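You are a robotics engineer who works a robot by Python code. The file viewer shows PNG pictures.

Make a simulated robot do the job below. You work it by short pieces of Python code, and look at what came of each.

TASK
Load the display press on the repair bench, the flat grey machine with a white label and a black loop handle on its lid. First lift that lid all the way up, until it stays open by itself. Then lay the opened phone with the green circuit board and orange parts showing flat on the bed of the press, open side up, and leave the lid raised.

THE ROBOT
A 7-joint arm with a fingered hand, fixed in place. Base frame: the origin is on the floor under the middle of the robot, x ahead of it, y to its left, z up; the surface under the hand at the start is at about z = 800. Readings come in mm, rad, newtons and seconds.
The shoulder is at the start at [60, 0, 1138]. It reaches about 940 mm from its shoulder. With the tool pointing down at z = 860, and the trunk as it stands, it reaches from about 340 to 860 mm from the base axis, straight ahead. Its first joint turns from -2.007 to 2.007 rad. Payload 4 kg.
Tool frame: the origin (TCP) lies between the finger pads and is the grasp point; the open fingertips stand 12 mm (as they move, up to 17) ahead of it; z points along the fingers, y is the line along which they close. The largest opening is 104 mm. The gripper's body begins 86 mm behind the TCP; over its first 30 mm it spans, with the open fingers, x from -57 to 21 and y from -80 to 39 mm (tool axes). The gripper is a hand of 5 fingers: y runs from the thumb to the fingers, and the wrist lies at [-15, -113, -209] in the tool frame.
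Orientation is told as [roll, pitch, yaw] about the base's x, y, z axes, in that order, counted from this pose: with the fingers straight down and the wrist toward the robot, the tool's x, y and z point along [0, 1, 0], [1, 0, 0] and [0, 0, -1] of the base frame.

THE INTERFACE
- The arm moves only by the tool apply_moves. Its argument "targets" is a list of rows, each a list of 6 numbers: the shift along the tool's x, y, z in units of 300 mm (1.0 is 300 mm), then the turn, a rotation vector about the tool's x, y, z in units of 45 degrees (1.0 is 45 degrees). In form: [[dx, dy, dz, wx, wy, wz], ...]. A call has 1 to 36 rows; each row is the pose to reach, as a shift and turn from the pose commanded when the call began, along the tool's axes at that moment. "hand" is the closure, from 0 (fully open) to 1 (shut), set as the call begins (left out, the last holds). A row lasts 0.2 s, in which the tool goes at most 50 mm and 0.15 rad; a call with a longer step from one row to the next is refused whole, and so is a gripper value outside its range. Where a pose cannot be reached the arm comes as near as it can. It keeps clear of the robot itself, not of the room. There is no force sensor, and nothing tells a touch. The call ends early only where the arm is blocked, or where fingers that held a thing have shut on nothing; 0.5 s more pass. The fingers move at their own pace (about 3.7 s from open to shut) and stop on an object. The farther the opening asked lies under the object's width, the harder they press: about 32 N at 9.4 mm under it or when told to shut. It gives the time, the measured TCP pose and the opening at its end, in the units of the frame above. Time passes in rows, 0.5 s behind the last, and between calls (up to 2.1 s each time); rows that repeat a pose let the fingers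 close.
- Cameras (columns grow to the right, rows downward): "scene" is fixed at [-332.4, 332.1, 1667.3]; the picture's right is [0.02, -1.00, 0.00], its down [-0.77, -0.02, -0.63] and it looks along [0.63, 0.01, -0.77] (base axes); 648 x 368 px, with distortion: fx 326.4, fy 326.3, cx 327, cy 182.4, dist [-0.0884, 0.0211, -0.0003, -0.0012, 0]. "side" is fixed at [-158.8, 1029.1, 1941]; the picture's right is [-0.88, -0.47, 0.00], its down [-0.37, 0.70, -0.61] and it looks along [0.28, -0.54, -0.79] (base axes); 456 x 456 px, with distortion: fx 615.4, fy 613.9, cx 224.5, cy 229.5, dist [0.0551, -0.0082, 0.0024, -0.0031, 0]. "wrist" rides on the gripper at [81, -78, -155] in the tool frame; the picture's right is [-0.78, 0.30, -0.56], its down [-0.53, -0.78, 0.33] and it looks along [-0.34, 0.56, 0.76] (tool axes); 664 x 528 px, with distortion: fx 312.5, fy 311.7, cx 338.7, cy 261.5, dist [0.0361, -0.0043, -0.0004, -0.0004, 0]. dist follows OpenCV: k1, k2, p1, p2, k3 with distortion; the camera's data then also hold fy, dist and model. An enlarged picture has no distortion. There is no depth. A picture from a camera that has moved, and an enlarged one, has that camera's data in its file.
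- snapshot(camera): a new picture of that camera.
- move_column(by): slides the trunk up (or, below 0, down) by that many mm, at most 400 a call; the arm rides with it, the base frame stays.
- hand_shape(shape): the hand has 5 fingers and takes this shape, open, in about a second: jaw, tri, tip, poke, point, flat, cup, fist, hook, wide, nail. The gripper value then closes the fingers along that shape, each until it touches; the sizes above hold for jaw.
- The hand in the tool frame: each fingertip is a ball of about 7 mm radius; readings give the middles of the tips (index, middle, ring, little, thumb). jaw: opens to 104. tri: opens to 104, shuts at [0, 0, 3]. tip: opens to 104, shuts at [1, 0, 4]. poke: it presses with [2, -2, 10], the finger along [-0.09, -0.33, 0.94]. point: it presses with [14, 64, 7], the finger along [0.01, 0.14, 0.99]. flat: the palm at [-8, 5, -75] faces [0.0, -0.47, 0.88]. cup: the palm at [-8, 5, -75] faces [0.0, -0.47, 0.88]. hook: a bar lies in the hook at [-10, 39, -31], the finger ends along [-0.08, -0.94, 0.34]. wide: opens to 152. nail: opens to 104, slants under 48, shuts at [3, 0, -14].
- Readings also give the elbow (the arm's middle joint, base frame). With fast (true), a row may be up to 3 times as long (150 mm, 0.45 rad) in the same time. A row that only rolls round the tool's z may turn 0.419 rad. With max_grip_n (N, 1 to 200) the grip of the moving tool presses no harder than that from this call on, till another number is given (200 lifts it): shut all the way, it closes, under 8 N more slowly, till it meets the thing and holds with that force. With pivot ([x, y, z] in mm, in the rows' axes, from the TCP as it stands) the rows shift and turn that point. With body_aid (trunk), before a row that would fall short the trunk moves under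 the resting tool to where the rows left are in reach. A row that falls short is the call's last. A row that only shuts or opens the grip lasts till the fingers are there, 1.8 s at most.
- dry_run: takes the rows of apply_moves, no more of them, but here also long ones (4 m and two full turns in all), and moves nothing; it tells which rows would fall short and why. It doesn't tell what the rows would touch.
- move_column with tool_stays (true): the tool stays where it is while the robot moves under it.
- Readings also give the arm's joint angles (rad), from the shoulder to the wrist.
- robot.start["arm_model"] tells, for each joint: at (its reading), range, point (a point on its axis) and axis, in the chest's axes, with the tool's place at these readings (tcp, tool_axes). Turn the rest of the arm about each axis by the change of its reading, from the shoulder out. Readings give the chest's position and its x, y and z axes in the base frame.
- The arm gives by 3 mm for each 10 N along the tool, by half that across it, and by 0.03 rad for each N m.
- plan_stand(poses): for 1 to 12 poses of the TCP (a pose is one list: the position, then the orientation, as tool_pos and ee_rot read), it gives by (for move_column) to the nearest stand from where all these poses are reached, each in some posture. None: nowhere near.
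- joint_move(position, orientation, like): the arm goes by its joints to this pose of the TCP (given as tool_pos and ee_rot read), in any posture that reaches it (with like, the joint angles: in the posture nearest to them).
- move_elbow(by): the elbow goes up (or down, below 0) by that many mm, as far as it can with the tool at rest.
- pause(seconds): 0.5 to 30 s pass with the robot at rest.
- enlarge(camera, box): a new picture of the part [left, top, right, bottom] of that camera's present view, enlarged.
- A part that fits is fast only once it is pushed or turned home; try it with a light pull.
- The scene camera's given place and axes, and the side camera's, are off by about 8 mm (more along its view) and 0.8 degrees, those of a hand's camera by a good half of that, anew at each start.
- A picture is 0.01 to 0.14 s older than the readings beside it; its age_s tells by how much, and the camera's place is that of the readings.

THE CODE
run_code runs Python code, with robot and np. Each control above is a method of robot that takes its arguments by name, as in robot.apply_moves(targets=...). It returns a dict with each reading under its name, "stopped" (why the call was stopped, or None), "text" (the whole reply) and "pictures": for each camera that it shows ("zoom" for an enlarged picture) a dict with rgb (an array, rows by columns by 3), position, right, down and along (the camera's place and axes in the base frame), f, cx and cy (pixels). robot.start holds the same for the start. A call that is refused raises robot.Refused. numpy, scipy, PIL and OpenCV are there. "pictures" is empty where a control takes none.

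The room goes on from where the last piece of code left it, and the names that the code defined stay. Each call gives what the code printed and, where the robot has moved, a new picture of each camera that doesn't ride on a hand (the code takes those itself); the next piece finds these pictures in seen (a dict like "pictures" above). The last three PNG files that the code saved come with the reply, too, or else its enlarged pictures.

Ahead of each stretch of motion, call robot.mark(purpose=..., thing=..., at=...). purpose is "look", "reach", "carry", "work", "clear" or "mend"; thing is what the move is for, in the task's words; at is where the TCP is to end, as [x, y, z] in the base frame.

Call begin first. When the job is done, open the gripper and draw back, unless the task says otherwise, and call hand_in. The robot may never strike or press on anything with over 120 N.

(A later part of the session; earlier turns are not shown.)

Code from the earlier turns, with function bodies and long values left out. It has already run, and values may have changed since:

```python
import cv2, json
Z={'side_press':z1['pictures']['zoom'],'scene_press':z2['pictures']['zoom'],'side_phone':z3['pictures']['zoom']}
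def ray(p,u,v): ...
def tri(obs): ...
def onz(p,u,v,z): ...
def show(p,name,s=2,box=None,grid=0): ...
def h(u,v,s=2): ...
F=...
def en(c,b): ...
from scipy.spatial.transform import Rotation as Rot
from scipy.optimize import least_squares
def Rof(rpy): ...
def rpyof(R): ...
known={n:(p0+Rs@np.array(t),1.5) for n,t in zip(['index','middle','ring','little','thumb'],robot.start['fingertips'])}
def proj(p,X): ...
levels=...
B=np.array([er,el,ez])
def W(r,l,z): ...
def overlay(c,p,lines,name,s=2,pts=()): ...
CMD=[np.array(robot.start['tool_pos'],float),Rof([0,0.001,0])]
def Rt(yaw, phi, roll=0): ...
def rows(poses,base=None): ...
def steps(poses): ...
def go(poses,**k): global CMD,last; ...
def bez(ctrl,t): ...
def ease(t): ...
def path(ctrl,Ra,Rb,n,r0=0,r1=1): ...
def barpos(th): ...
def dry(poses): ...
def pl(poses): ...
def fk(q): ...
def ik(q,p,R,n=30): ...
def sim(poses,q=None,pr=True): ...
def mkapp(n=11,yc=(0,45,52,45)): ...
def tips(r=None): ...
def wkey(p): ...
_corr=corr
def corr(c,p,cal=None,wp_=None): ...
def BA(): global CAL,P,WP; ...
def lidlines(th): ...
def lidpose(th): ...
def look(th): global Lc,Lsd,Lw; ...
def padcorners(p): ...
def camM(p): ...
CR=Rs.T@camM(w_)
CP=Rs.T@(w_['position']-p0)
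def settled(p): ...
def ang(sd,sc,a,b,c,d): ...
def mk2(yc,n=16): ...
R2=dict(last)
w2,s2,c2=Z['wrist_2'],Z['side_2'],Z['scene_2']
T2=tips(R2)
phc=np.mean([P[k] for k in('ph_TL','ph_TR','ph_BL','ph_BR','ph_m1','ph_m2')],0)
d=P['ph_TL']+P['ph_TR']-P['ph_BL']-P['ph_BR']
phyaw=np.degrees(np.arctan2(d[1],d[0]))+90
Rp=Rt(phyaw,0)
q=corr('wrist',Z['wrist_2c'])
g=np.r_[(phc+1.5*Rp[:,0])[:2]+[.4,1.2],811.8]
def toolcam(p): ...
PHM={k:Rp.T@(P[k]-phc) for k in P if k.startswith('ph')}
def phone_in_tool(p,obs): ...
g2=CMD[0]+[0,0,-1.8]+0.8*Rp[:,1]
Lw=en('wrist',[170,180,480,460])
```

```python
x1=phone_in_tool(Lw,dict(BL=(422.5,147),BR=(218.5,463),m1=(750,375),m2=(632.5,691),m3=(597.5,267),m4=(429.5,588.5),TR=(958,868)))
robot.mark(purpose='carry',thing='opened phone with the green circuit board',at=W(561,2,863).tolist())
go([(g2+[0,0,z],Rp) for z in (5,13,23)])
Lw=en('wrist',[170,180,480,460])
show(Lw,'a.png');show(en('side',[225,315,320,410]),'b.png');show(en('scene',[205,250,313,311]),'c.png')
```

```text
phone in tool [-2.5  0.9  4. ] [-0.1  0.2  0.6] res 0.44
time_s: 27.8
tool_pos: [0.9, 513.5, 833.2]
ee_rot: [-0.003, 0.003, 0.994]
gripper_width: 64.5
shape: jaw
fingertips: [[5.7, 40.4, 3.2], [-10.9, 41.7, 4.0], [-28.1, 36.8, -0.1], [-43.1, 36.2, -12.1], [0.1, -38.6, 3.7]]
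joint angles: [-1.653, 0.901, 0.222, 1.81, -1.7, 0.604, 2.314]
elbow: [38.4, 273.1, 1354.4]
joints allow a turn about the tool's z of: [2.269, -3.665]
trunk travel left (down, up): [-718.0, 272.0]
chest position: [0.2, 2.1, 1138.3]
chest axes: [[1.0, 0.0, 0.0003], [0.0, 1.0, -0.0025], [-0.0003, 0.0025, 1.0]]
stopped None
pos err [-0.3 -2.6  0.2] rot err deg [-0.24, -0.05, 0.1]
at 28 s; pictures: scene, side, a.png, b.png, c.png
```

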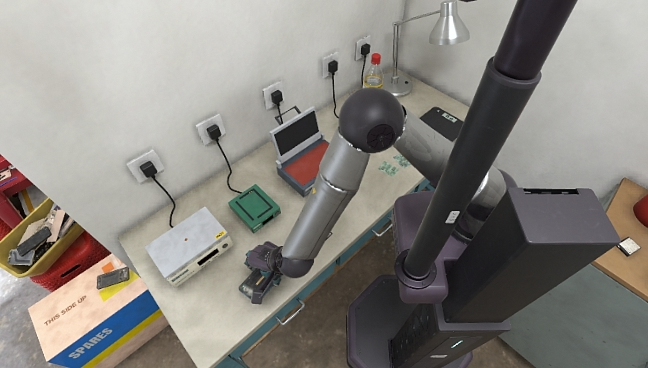

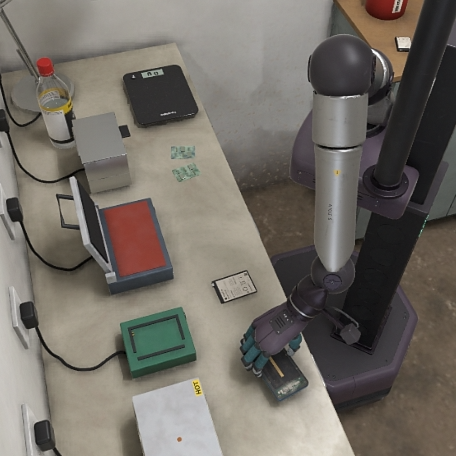

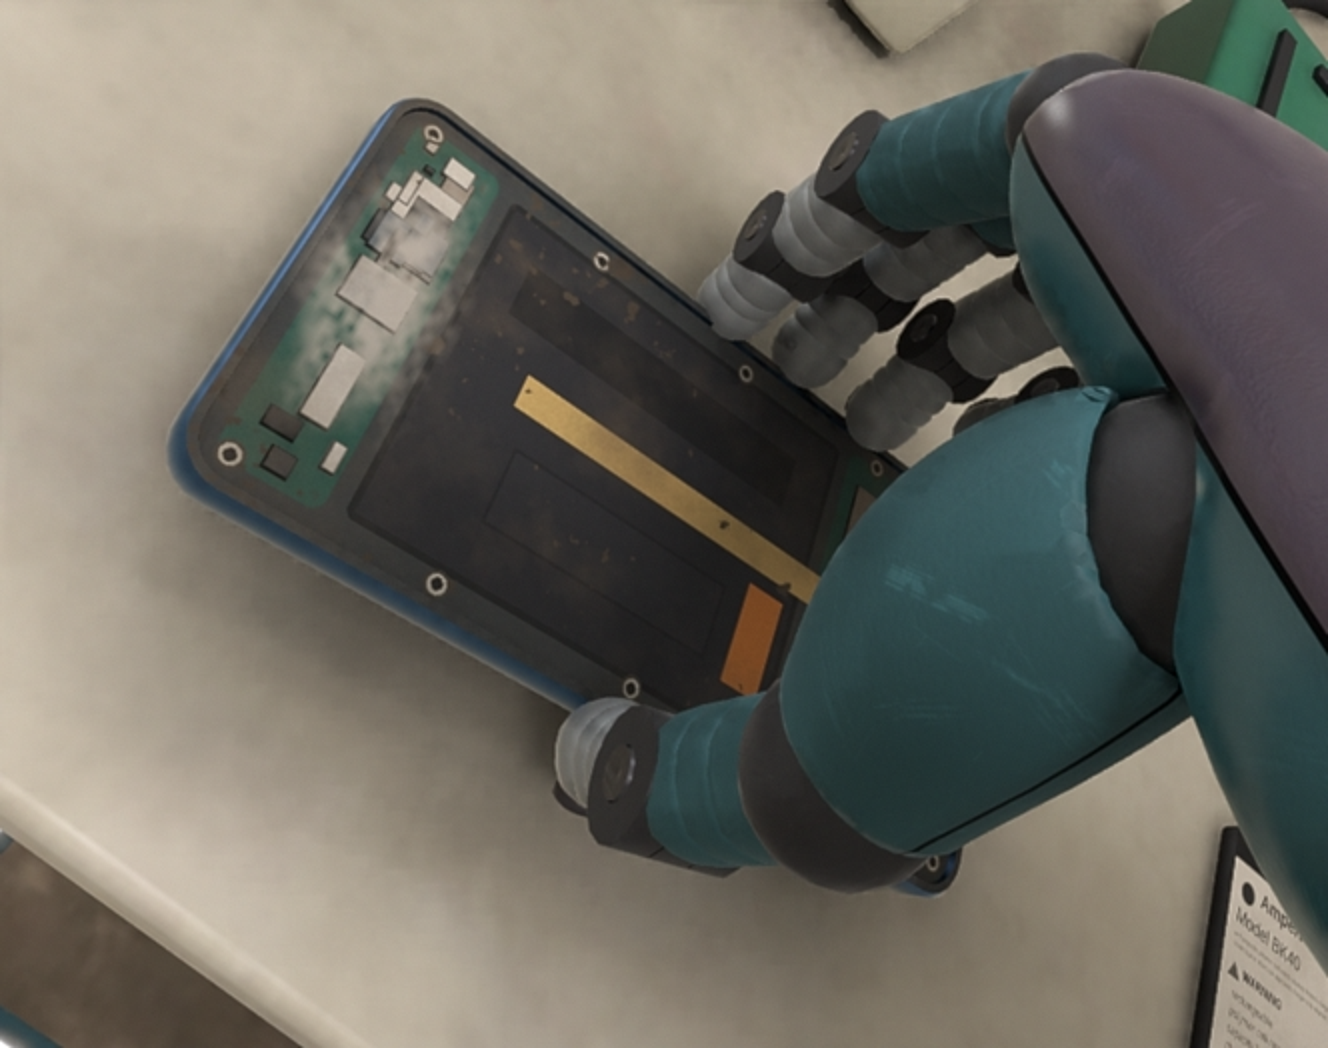

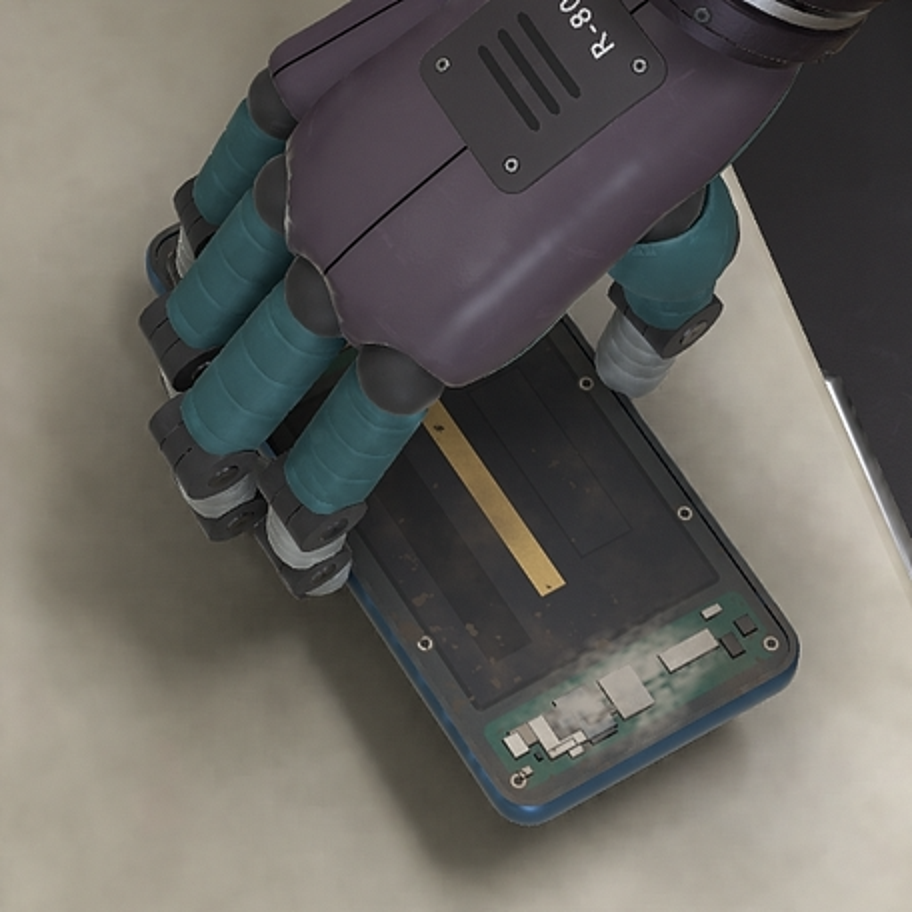

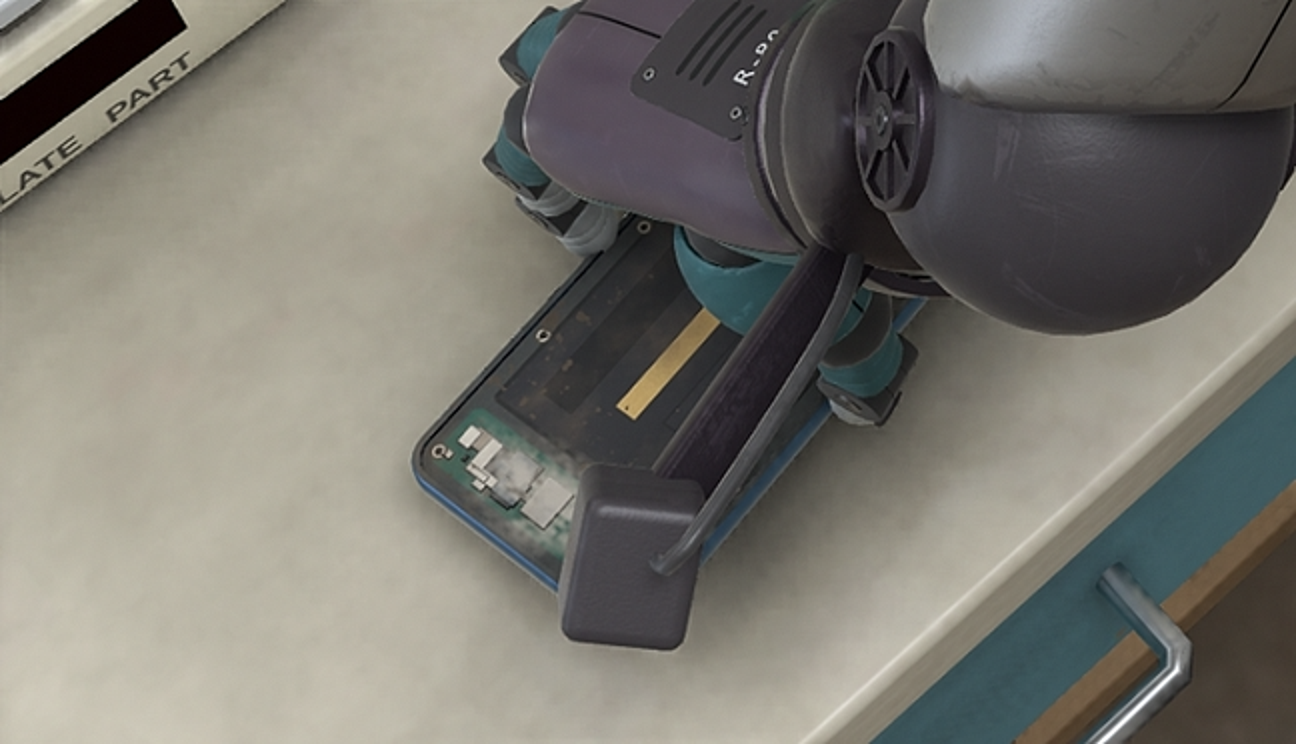

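```python
x2=phone_in_tool(Lw,dict(BL=(433,134),BR=(230,454),m1=(745.5,373),m2=(631,687.5),m3=(601.5,261),m4=(435.5,583.5),TR=(933,862)))
RB=Rt(45,0);over=W(558,3,890)
def mk3(yc,n=18):
    out=[]
    for i in range(1,n+1):
        t=ease(i/n)
        out.append((bez([CMD[0],CMD[0]+[20,-10,85],W(490,10,945),over],t),Rt(float(bez(yc,t)),0)))
    return out
for yc in [(phyaw,phyaw,45,45),(phyaw,65,55,45),(phyaw,45,40,45)]:
    a=mk3(yc);Q=np.array([last['joint angles']]+sim(a+[(W(560,3,863),RB)],last['joint angles'],pr=False))
    print(yc,np.round(steps(a),3).tolist(),abs(np.diff(Q,axis=0)).sum().round(2),abs(np.diff(Q,axis=0)).max().round(2),Q[-1].round(2).tolist(),Q[:,5].min().round(2),dry(a+[(W(560,3,863),RB)]))
print([(B@p).round().tolist() for p,_ in a])
sd=robot.start['pictures']['side'];sc=robot.start['pictures']['scene']
print('green box corner',B@tri([(corr('side',sd),182,307),(corr('scene',sc),280,206)])[0])
```

```text
phone in tool [-2.3  1.5  5. ] [0.2 4.5 0.5] res 0.16
(np.float64(56.847690063297755), np.float64(56.847690063297755), 45, 45) [39.543, 0.021] 4.08 0.11 [-0.7, 0.8, 0.2, 1.89, -2.48, 0.24, 2.44] 0.17 every row is in reach
(np.float64(56.847690063297755), 65, 55, 45) [39.543, 0.029] 4.14 0.12 [-0.71, 0.8, 0.19, 1.89, -2.5, 0.23, 2.48] 0.17 every row is in reach
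(np.float64(56.847690063297755), 45, 40, 45) [39.543, 0.028] 4.32 0.12 [-0.69, 0.8, 0.21, 1.89, -2.46, 0.24, 2.42] 0.17 every row is in reach
[[367.0, 361.0, 841.0], [369.0, 355.0, 851.0], [373.0, 344.0, 861.0], [379.0, 328.0, 872.0], [387.0, 306.0, 883.0], [397.0, 280.0, 893.0], [409.0, 249.0, 901.0], [423.0, 214.0, 909.0], [439.0, 178.0, 914.0], [456.0, 142.0, 917.0], [472.0, 109.0, 919.0], [489.0, 78.0, 918.0], [504.0, 53.0, 915.0], [519.0, 33.0, 911.0], [532.0, 19.0, 906.0], [542.0, 9.0, 901.0], [551.0, 5.0, 895.0], [558.0, 3.0, 890.0]]
green box corner [506.5 196.4 843.1]
at 28 s; pictures: scene, side
```

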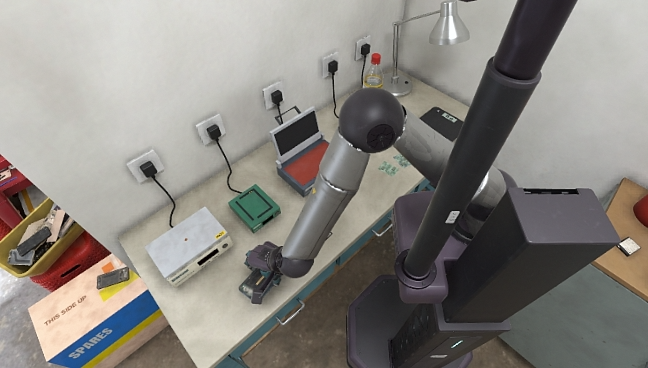

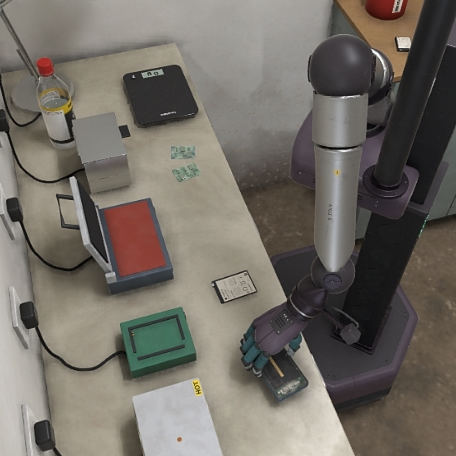

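```python
def find_screws(p,x,keys=('BL','BR','m1','m2','m3','m4','TR'),win=7):
    q=toolcam(p);g=p['rgb'].astype(np.float32).mean(2);g2_=cv2.resize(g,None,fx=2,fy=2,interpolation=cv2.INTER_CUBIC);out={}
    for k in keys:
        u,v=REF[k];T=REFI[int(v)-12:int(v)+13,int(u)-12:int(u)+13]
        c=(proj(q,Rot.from_rotvec(x[3:]).apply(PHM['ph_'+k])+x[:3])[0]+.5)*2-.5;cu_,cv_=int(c[0]),int(c[1]);w=12+2*win
        S=cv2.matchTemplate(g2_[cv_-w:cv_+w+1,cu_-w:cu_+w+1],T,cv2.TM_CCOEFF_NORMED);_,m,_,l=cv2.minMaxLoc(S)
        if m>.7: out[k]=(cu_-2*win+l[0]+u-int(u),cv_-2*win+l[1]+v-int(v))
    return out
REF=dict(BL=(433,134),BR=(230,454),m1=(745.5,373),m2=(631,687.5),m3=(601.5,261),m4=(435.5,583.5),TR=(933,862))
REFI=cv2.resize(Lw['rgb'].astype(np.float32).mean(2),None,fx=2,fy=2,interpolation=cv2.INTER_CUBIC)
L2=en('wrist',[170,180,480,460]);o=find_screws(L2,x2);print(o);phone_in_tool(L2,o)
show(en('wrist',[310,235,410,315]),'a.png')
```

```text
{'BL': (433, 134), 'BR': (230, 454), 'm1': (745.5, 373), 'm2': (631, 687.5), 'm3': (601.5, 261), 'm4': (435.5, 583.5), 'TR': (933, 862)}
phone in tool [-2.3  1.5  5. ] [0.2 4.5 0.5] res 0.16
at 28 s; pictures: a.png
```

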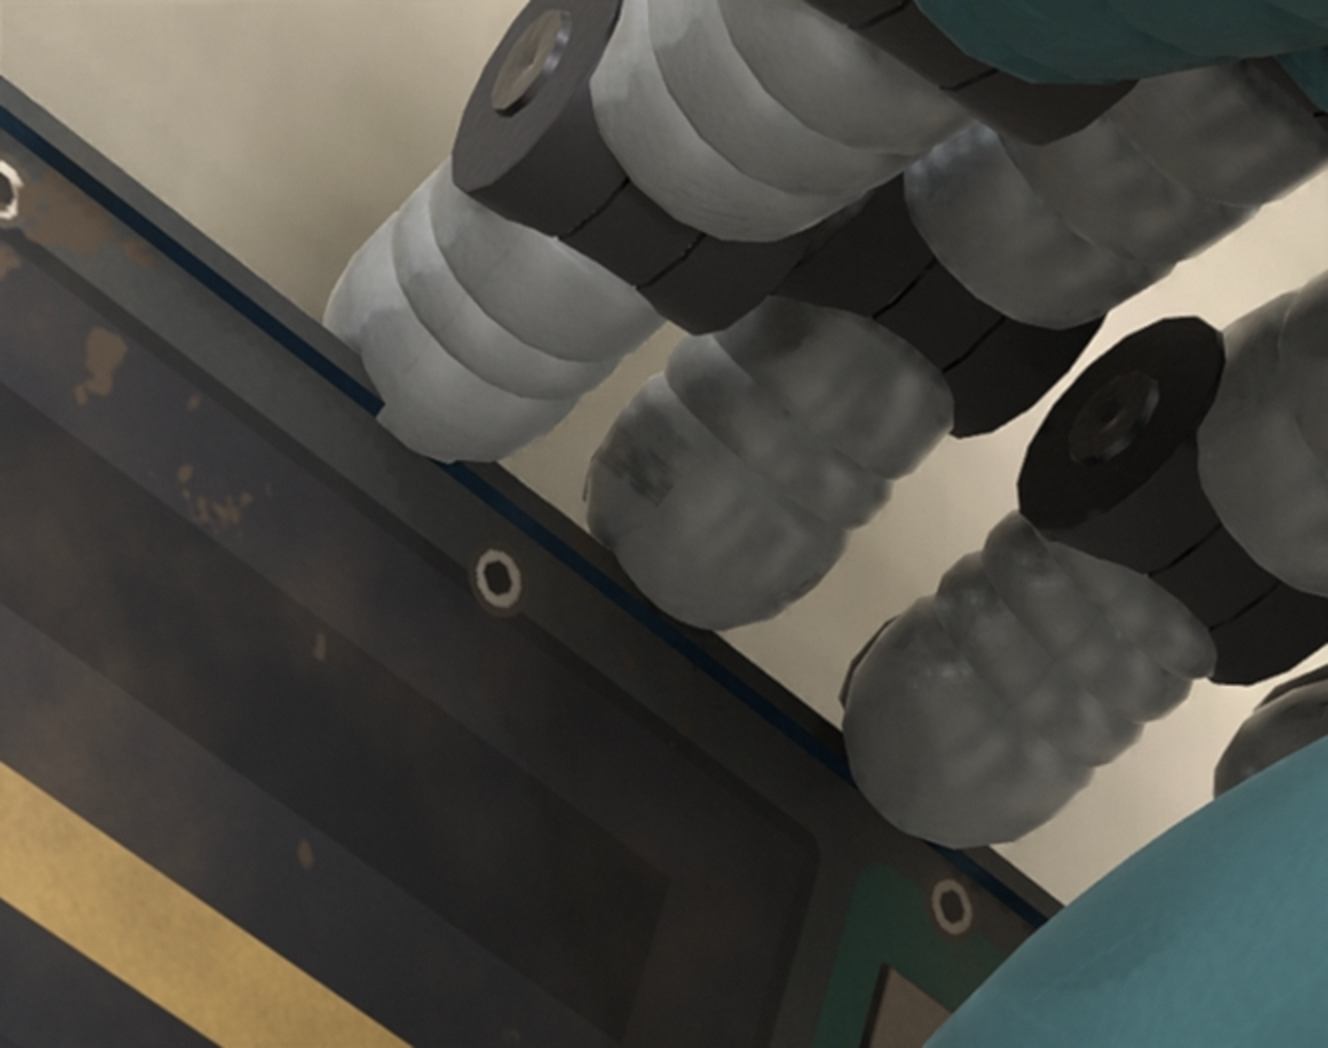

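```python
RB=Rt(45,0)@Rot.from_rotvec(x2[3:]).as_matrix().T
over=W(558,0,882)-RB@x2[:3]
a=path([CMD[0],CMD[0]+[30,-25,60],W(490,10,945),over],CMD[1],RB,18,0,.9)
t=dry(a+[(over-[0,0,25],RB)]);print(t,steps(a));assert t.startswith('every')
go(a[:4])
L2=en('wrist',[170,180,480,460]);x3=phone_in_tool(L2,find_screws(L2,x2))
if abs(x3[2]-x2[2])<.3 and abs(np.degrees(x3[3:]-x2[3:])).max()<1:
    go(a[4:])
    L2=en('wrist',[170,180,480,460]);x3=phone_in_tool(L2,find_screws(L2,x3))
    look(105)
else: show(L2,'a.png')
```

```text
every row is in reach (np.float64(39.02919616928404), 0.016449703396343406)
time_s: 29.1
tool_pos: [39.3, 492.9, 862.0]
ee_rot: [-0.017, 0.004, 0.955]
gripper_width: 64.1
shape: jaw
fingertips: [[5.7, 40.4, 3.2], [-10.9, 41.7, 4.0], [-28.6, 35.3, -0.2], [-43.1, 36.2, -12.1], [0.1, -38.6, 3.7]]
joint angles: [-1.592, 0.789, 0.209, 1.911, -1.674, 0.583, 2.279]
elbow: [54.3, 247.4, 1382.3]
joints allow a turn about the tool's z of: [2.443, -3.84]
trunk travel left (down, up): [-718.0, 272.0]
chest position: [0.6, 1.7, 1138.3]
chest axes: [[1.0, 0.0, -0.0001], [0.0, 1.0, -0.0022], [0.0001, 0.0022, 1.0]]
stopped None
pos err [-0.1 -1.4 -1.1] rot err deg [-0.22, 0.03, 0.07]
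phone in tool [-2.2  1.3  4.8] [-0.   4.8  0.4] res 0.21
time_s: 32.8
tool_pos: [392.9, 392.6, 886.2]
ee_rot: [-0.081, -0.005, 0.794]
gripper_width: 64.1
shape: jaw
fingertips: [[5.7, 40.4, 3.2], [-10.9, 41.7, 4.0], [-28.6, 35.3, -0.2], [-43.1, 36.2, -12.1], [0.1, -38.6, 3.7]]
joint angles: [-0.855, 0.714, 0.047, 1.92, -2.323, 0.202, 2.344]
elbow: [208.6, 170.5, 1403.0]
joints allow a turn about the tool's z of: [0.175, -6.109]
trunk travel left (down, up): [-718.0, 272.0]
chest position: [0.8, 1.9, 1138.1]
chest axes: [[1.0, 0.0, -0.0011], [0.0, 1.0, -0.002], [0.0011, 0.002, 1.0]]
stopped None
pos err [ 1.3 -2.8 -0.6] rot err deg [-0.03, -0.18, 0.03]
phone in tool [-2.2  1.3  4.8] [-0.   4.8  0.4] res 0.21
at 33 s; pictures: scene, side, a.png, b.png, c.png
```

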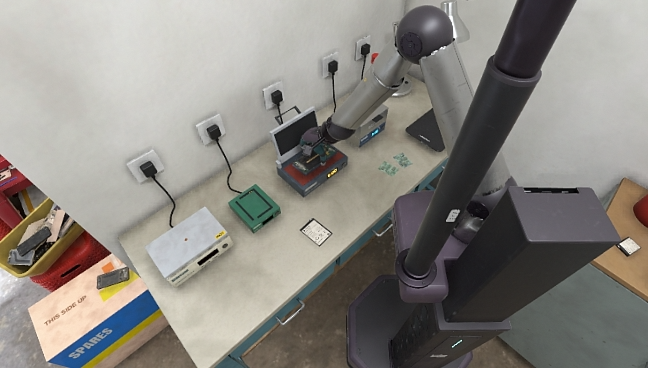

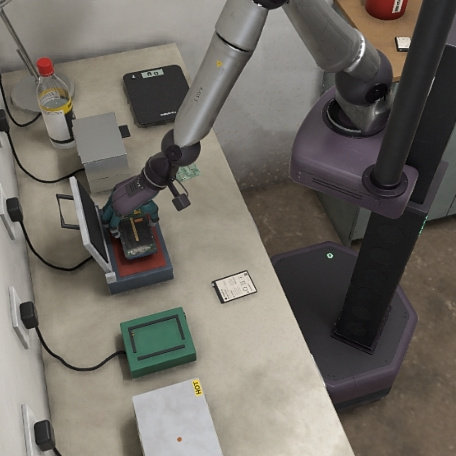

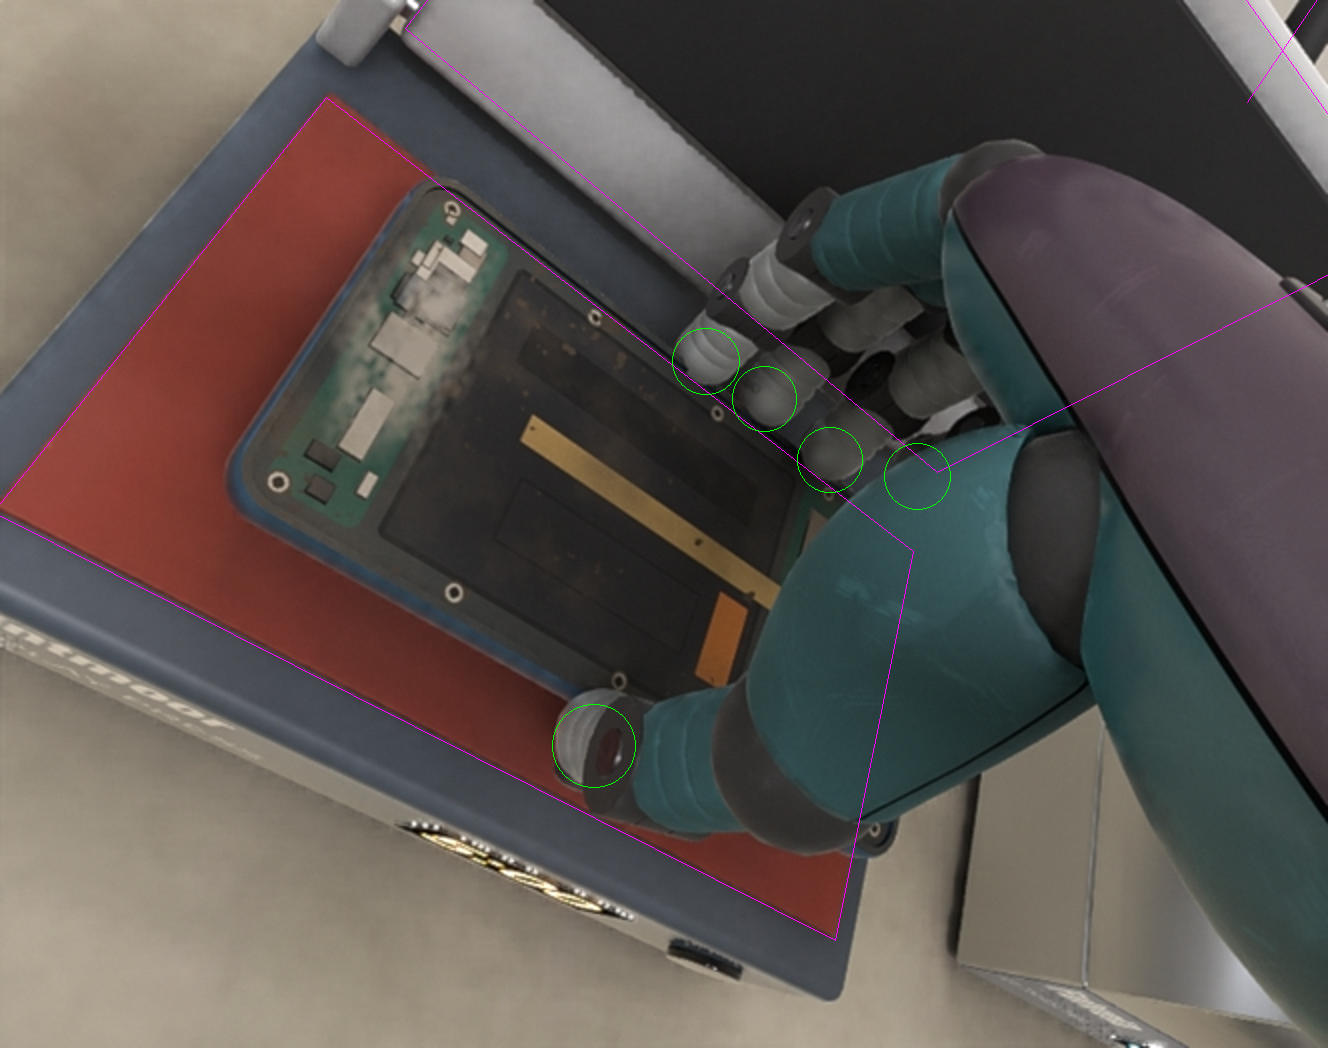

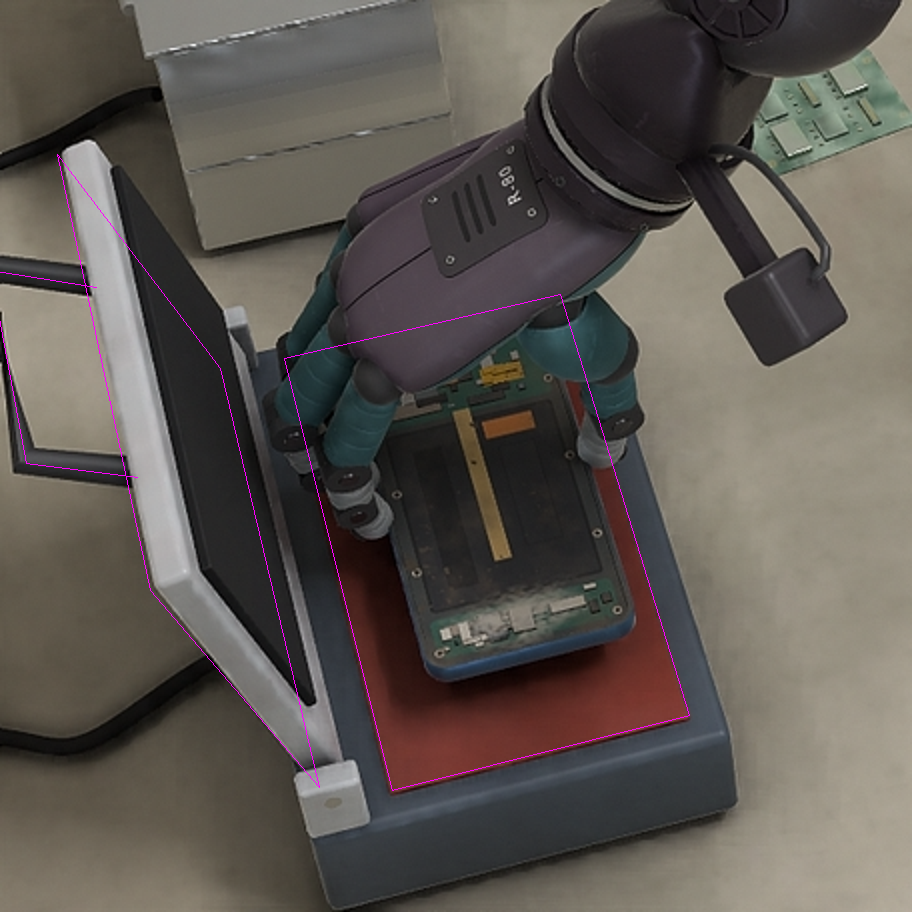

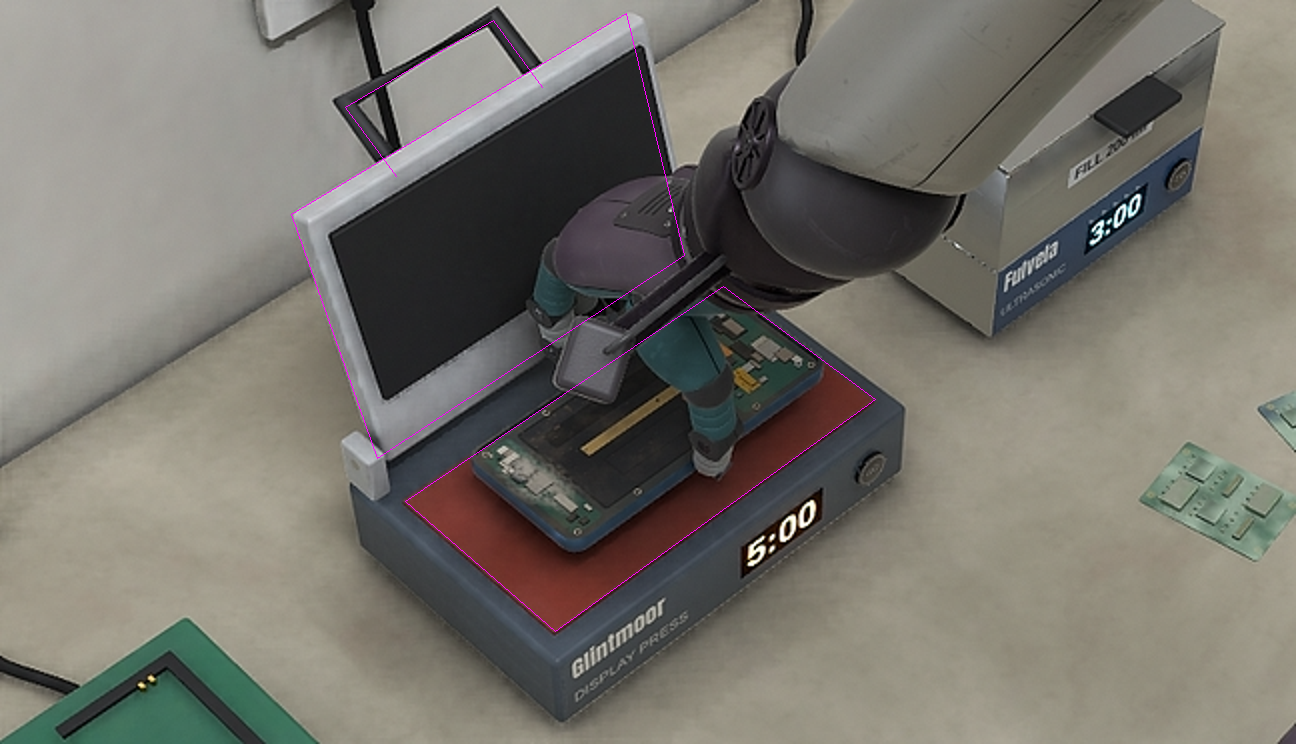

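```python
qs,qc,qw=corr('side',Lsd),corr('scene',Lc),corr('wrist',Lw)
S={}
for k,(a_,b_) in dict(BL=((440,653),(486,454)),BR=((617,609.5),(577,532)),m4=((597,533),(638,492)),m3=((417,573),(546,412))).items():
    X,e=tri([(qs,*h(*a_)),(qc,*h(*b_))]);S[k]=X;print(k,B@X,e,'centre',B@(X-Rt(45,0)@PHM['ph_'+k]))
print('by readings',B@(np.array(last['tool_pos'])+Rof(last['ee_rot'])@x3[:3]))
print('index PIP',B@tri([(qs,*h(349,479)),(qw,*h(801,228))])[0],'DIP',B@tri([(qs,*h(359,517)),(qw,*h(730,279))])[0])
for nm,uv,z in(('middle PIP outer',(268,428),926),('middle DIP outer',(290,470),903)): print(nm,B@onz(qs,*h(*uv),z))
print('bed BL',B@tri([(qs,*h(391,791)),(qc,*h(404,501)),(qw,*h(329,94))])[0],'bed FR',B@tri([(qs,*h(561,296)),(qc,*h(874,399)),(qw,*h(838,940))])[0])
show(en('side',[85,190,161,266]),'a.png')
```

```text
BL [586.3  66.9 882.7] [0.1, 0.1] centre [556.9  -0.9 882.6]
BR [527.5  67.2 882.4] [0.2, 0.2] centre [557.   -0.7 882.4]
m4 [526.6  34.2 881.7] [0.1, 0.1] centre [557.1  -1.3 881.7]
m3 [586.9  32.9 882.6] [0.3, 0.3] centre [557.1  -0.8 882.6]
by readings [556.8  -2.8 881.6]
index PIP [601.2  20.1 923. ] DIP [600.9  18.1 900.8]
middle PIP outer [622.2  -5.4 926. ]
middle DIP outer [618.7  -4.9 903. ]
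bed BL [612.   94.8 853.7] bed FR [512.3 -93.3 854.7]
at 33 s; pictures: a.png
```

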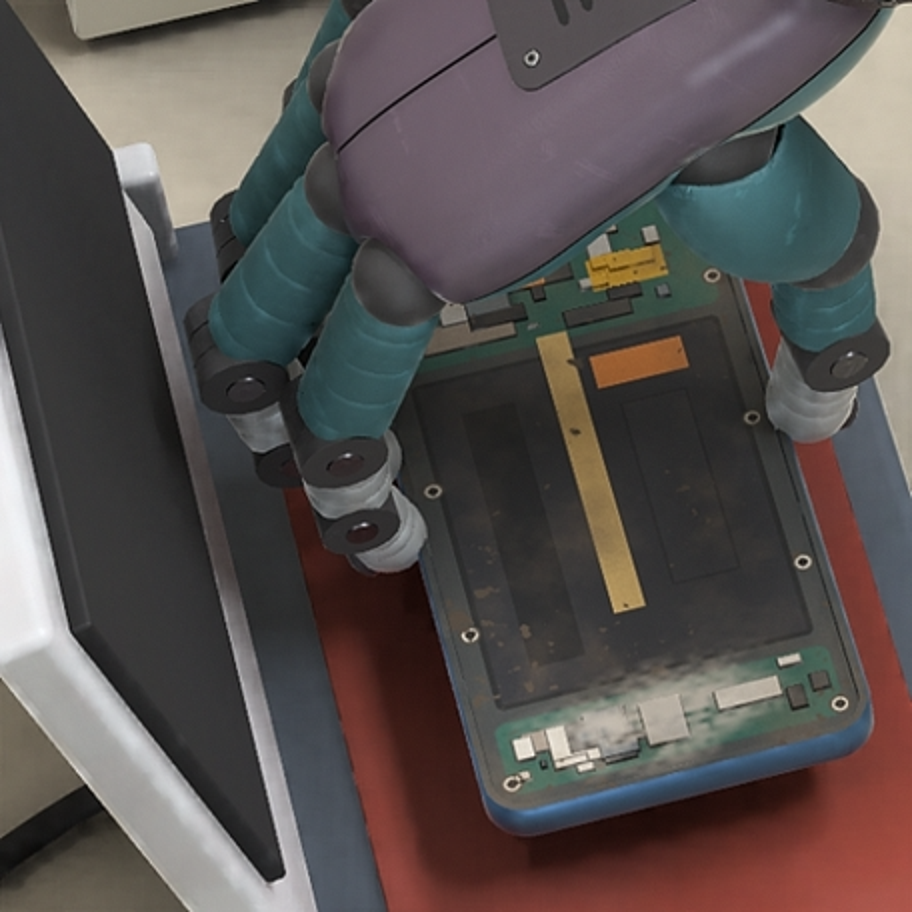

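```python
tgt=CMD[0]+W(2,1,-22.2)
go(path([CMD[0],np.r_[tgt[:2],tgt[2]+6],tgt],CMD[1],CMD[1],4))
L2=en('wrist',[170,180,480,460]);x4=phone_in_tool(L2,find_screws(L2,x3))
print('by readings',B@(np.array(last['tool_pos'])+Rof(last['ee_rot'])@x4[:3]))
Lsd=en('side',[85,190,190,295]);Lc=en('scene',[260,135,368,198])
show(L2,'a.png');show(Lsd,'b.png');show(Lc,'c.png')
```

```text
time_s: 34.0
tool_pos: [392.5, 395.7, 864.1]
ee_rot: [-0.08, -0.003, 0.792]
gripper_width: 64.1
shape: jaw
fingertips: [[5.7, 40.4, 3.2], [-10.9, 41.7, 4.0], [-28.6, 35.3, -0.2], [-43.1, 36.2, -12.1], [0.1, -38.6, 3.7]]
joint angles: [-0.805, 0.777, 0.115, 1.906, -2.368, 0.267, 2.363]
elbow: [231.1, 176.9, 1385.3]
joints allow a turn about the tool's z of: [3.142, -6.109]
trunk travel left (down, up): [-718.0, 272.0]
chest position: [0.9, 1.9, 1138.2]
chest axes: [[1.0, 0.0, -0.0012], [0.0, 1.0, -0.002], [0.0012, 0.002, 1.0]]
stopped None
pos err [ 0.2 -1.8 -0.5] rot err deg [-0.07, -0.06, -0.08]
phone in tool [-2.2  1.3  4.9] [0.1 4.6 0.4] res 0.29
by readings [558.7  -0.3 859.4]
at 34 s; pictures: scene, side, a.png, b.png, c.png
```

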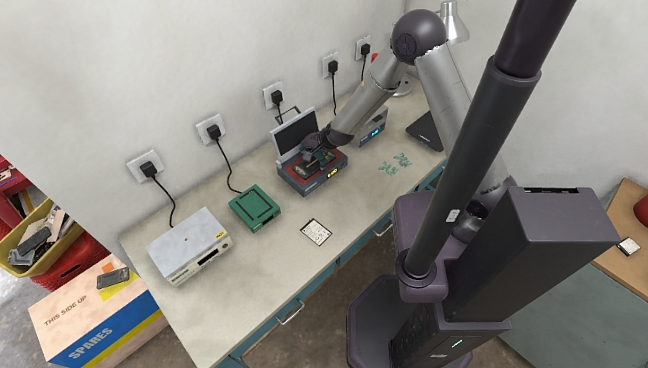

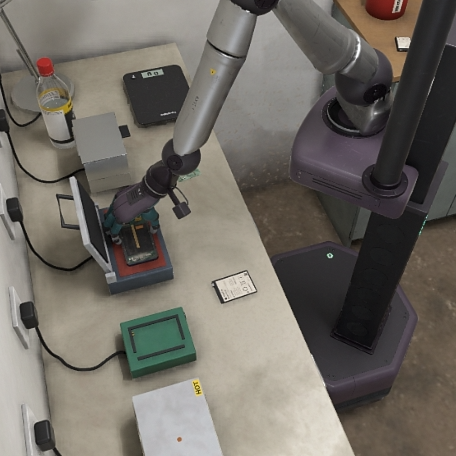

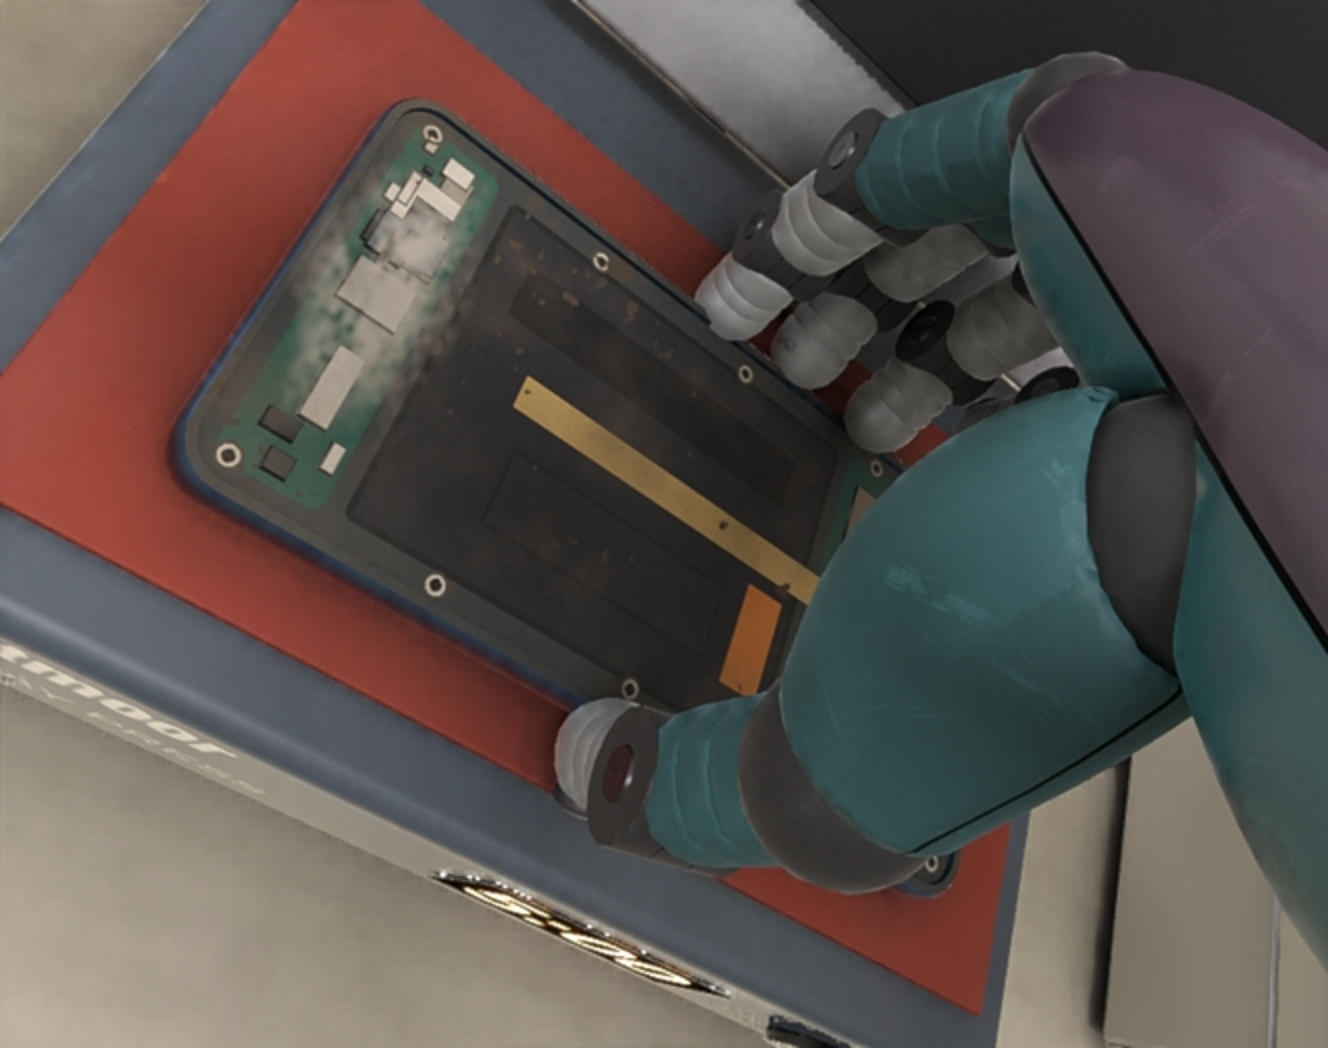

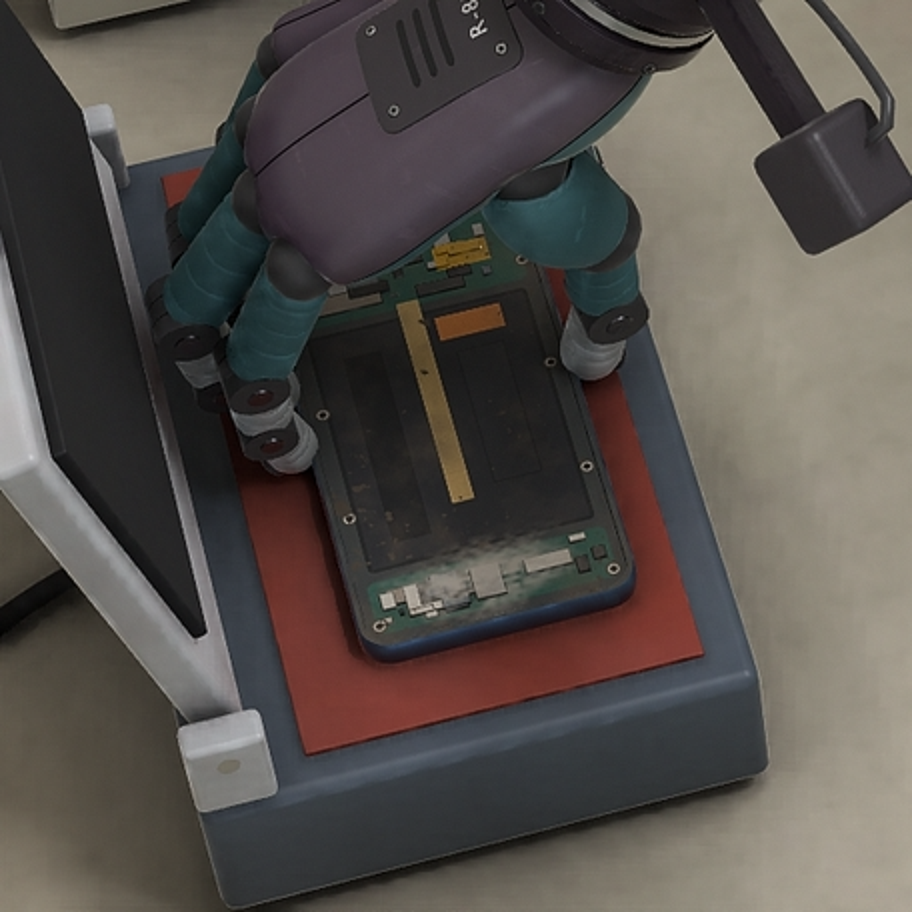

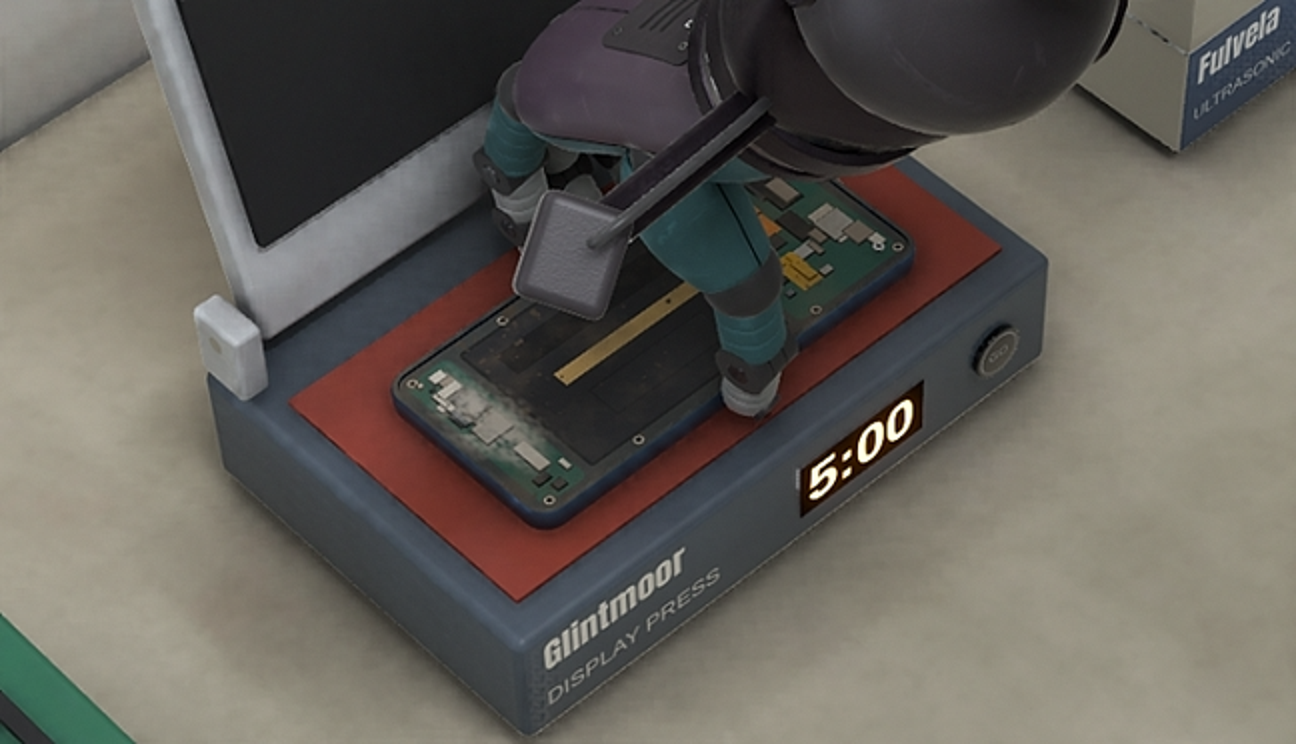

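```python
end=W(505,0,1015)
robot.mark(purpose='clear',thing='opened phone with the green circuit board',at=end.tolist())
go([(CMD[0],CMD[1])],hand=0.265)
if last['gripper_width']>73:
    a=path([CMD[0],CMD[0]+[0,0,55],CMD[0]+W(-10,0,110),end],CMD[1],CMD[1],8)
    t=dry(a);print(t)
    if t.startswith('every'): go(a)
Lsd=en('side',[50,165,190,305]);Lc=en('scene',[255,100,375,200]);Lw=en('wrist',[130,130,480,450])
show(Lw,'a.png');show(Lsd,'b.png');show(Lc,'c.png')
```

```text
time_s: 35.4
tool_pos: [390.8, 395.6, 863.8]
ee_rot: [-0.08, -0.003, 0.794]
gripper_width: 77.1
shape: jaw
fingertips: [[5.4, 46.1, 3.8], [-11.8, 45.6, 4.2], [-28.2, 46.1, 0.0], [-42.9, 46.9, -14.3], [-0.4, -46.2, 3.2]]
joint angles: [-0.803, 0.78, 0.119, 1.906, -2.37, 0.269, 2.363]
elbow: [229.6, 177.8, 1387.6]
joints allow a turn about the tool's z of: [3.142, -6.109]
trunk travel left (down, up): [-718.0, 272.0]
chest position: [0.7, 1.8, 1138.1]
chest axes: [[1.0, 0.0, -0.0011], [0.0, 1.0, -0.0019], [0.0011, 0.0019, 1.0]]
stopped None
pos err [-1.5 -1.9 -0.8] rot err deg [-0.07, -0.06, 0.03]
every row is in reach
time_s: 37.5
tool_pos: [356.0, 356.8, 1015.2]
ee_rot: [-0.079, -0.005, 0.792]
gripper_width: 77.5
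shape: jaw
fingertips: [[5.2, 44.7, 3.4], [-11.8, 45.6, 4.2], [-28.2, 46.1, 0.0], [-42.9, 46.9, -14.3], [-0.4, -46.2, 3.2]]
joint angles: [-1.63, 0.407, -0.843, 2.066, -2.297, -0.204, 2.47]
elbow: [51.3, 139.1, 1459.7]
joints allow a turn about the tool's z of: [0.0, -4.363]
trunk travel left (down, up): [-718.0, 272.0]
chest position: [-0.3, 1.9, 1137.4]
chest axes: [[1.0, 0.0, -0.0003], [0.0, 1.0, -0.0016], [0.0003, 0.0016, 1.0]]
stopped None
pos err [-1.1 -0.3  0.2] rot err deg [0.05, -0.1, -0.08]
at 37 s; pictures: scene, side, a.png, b.png, c.png
```

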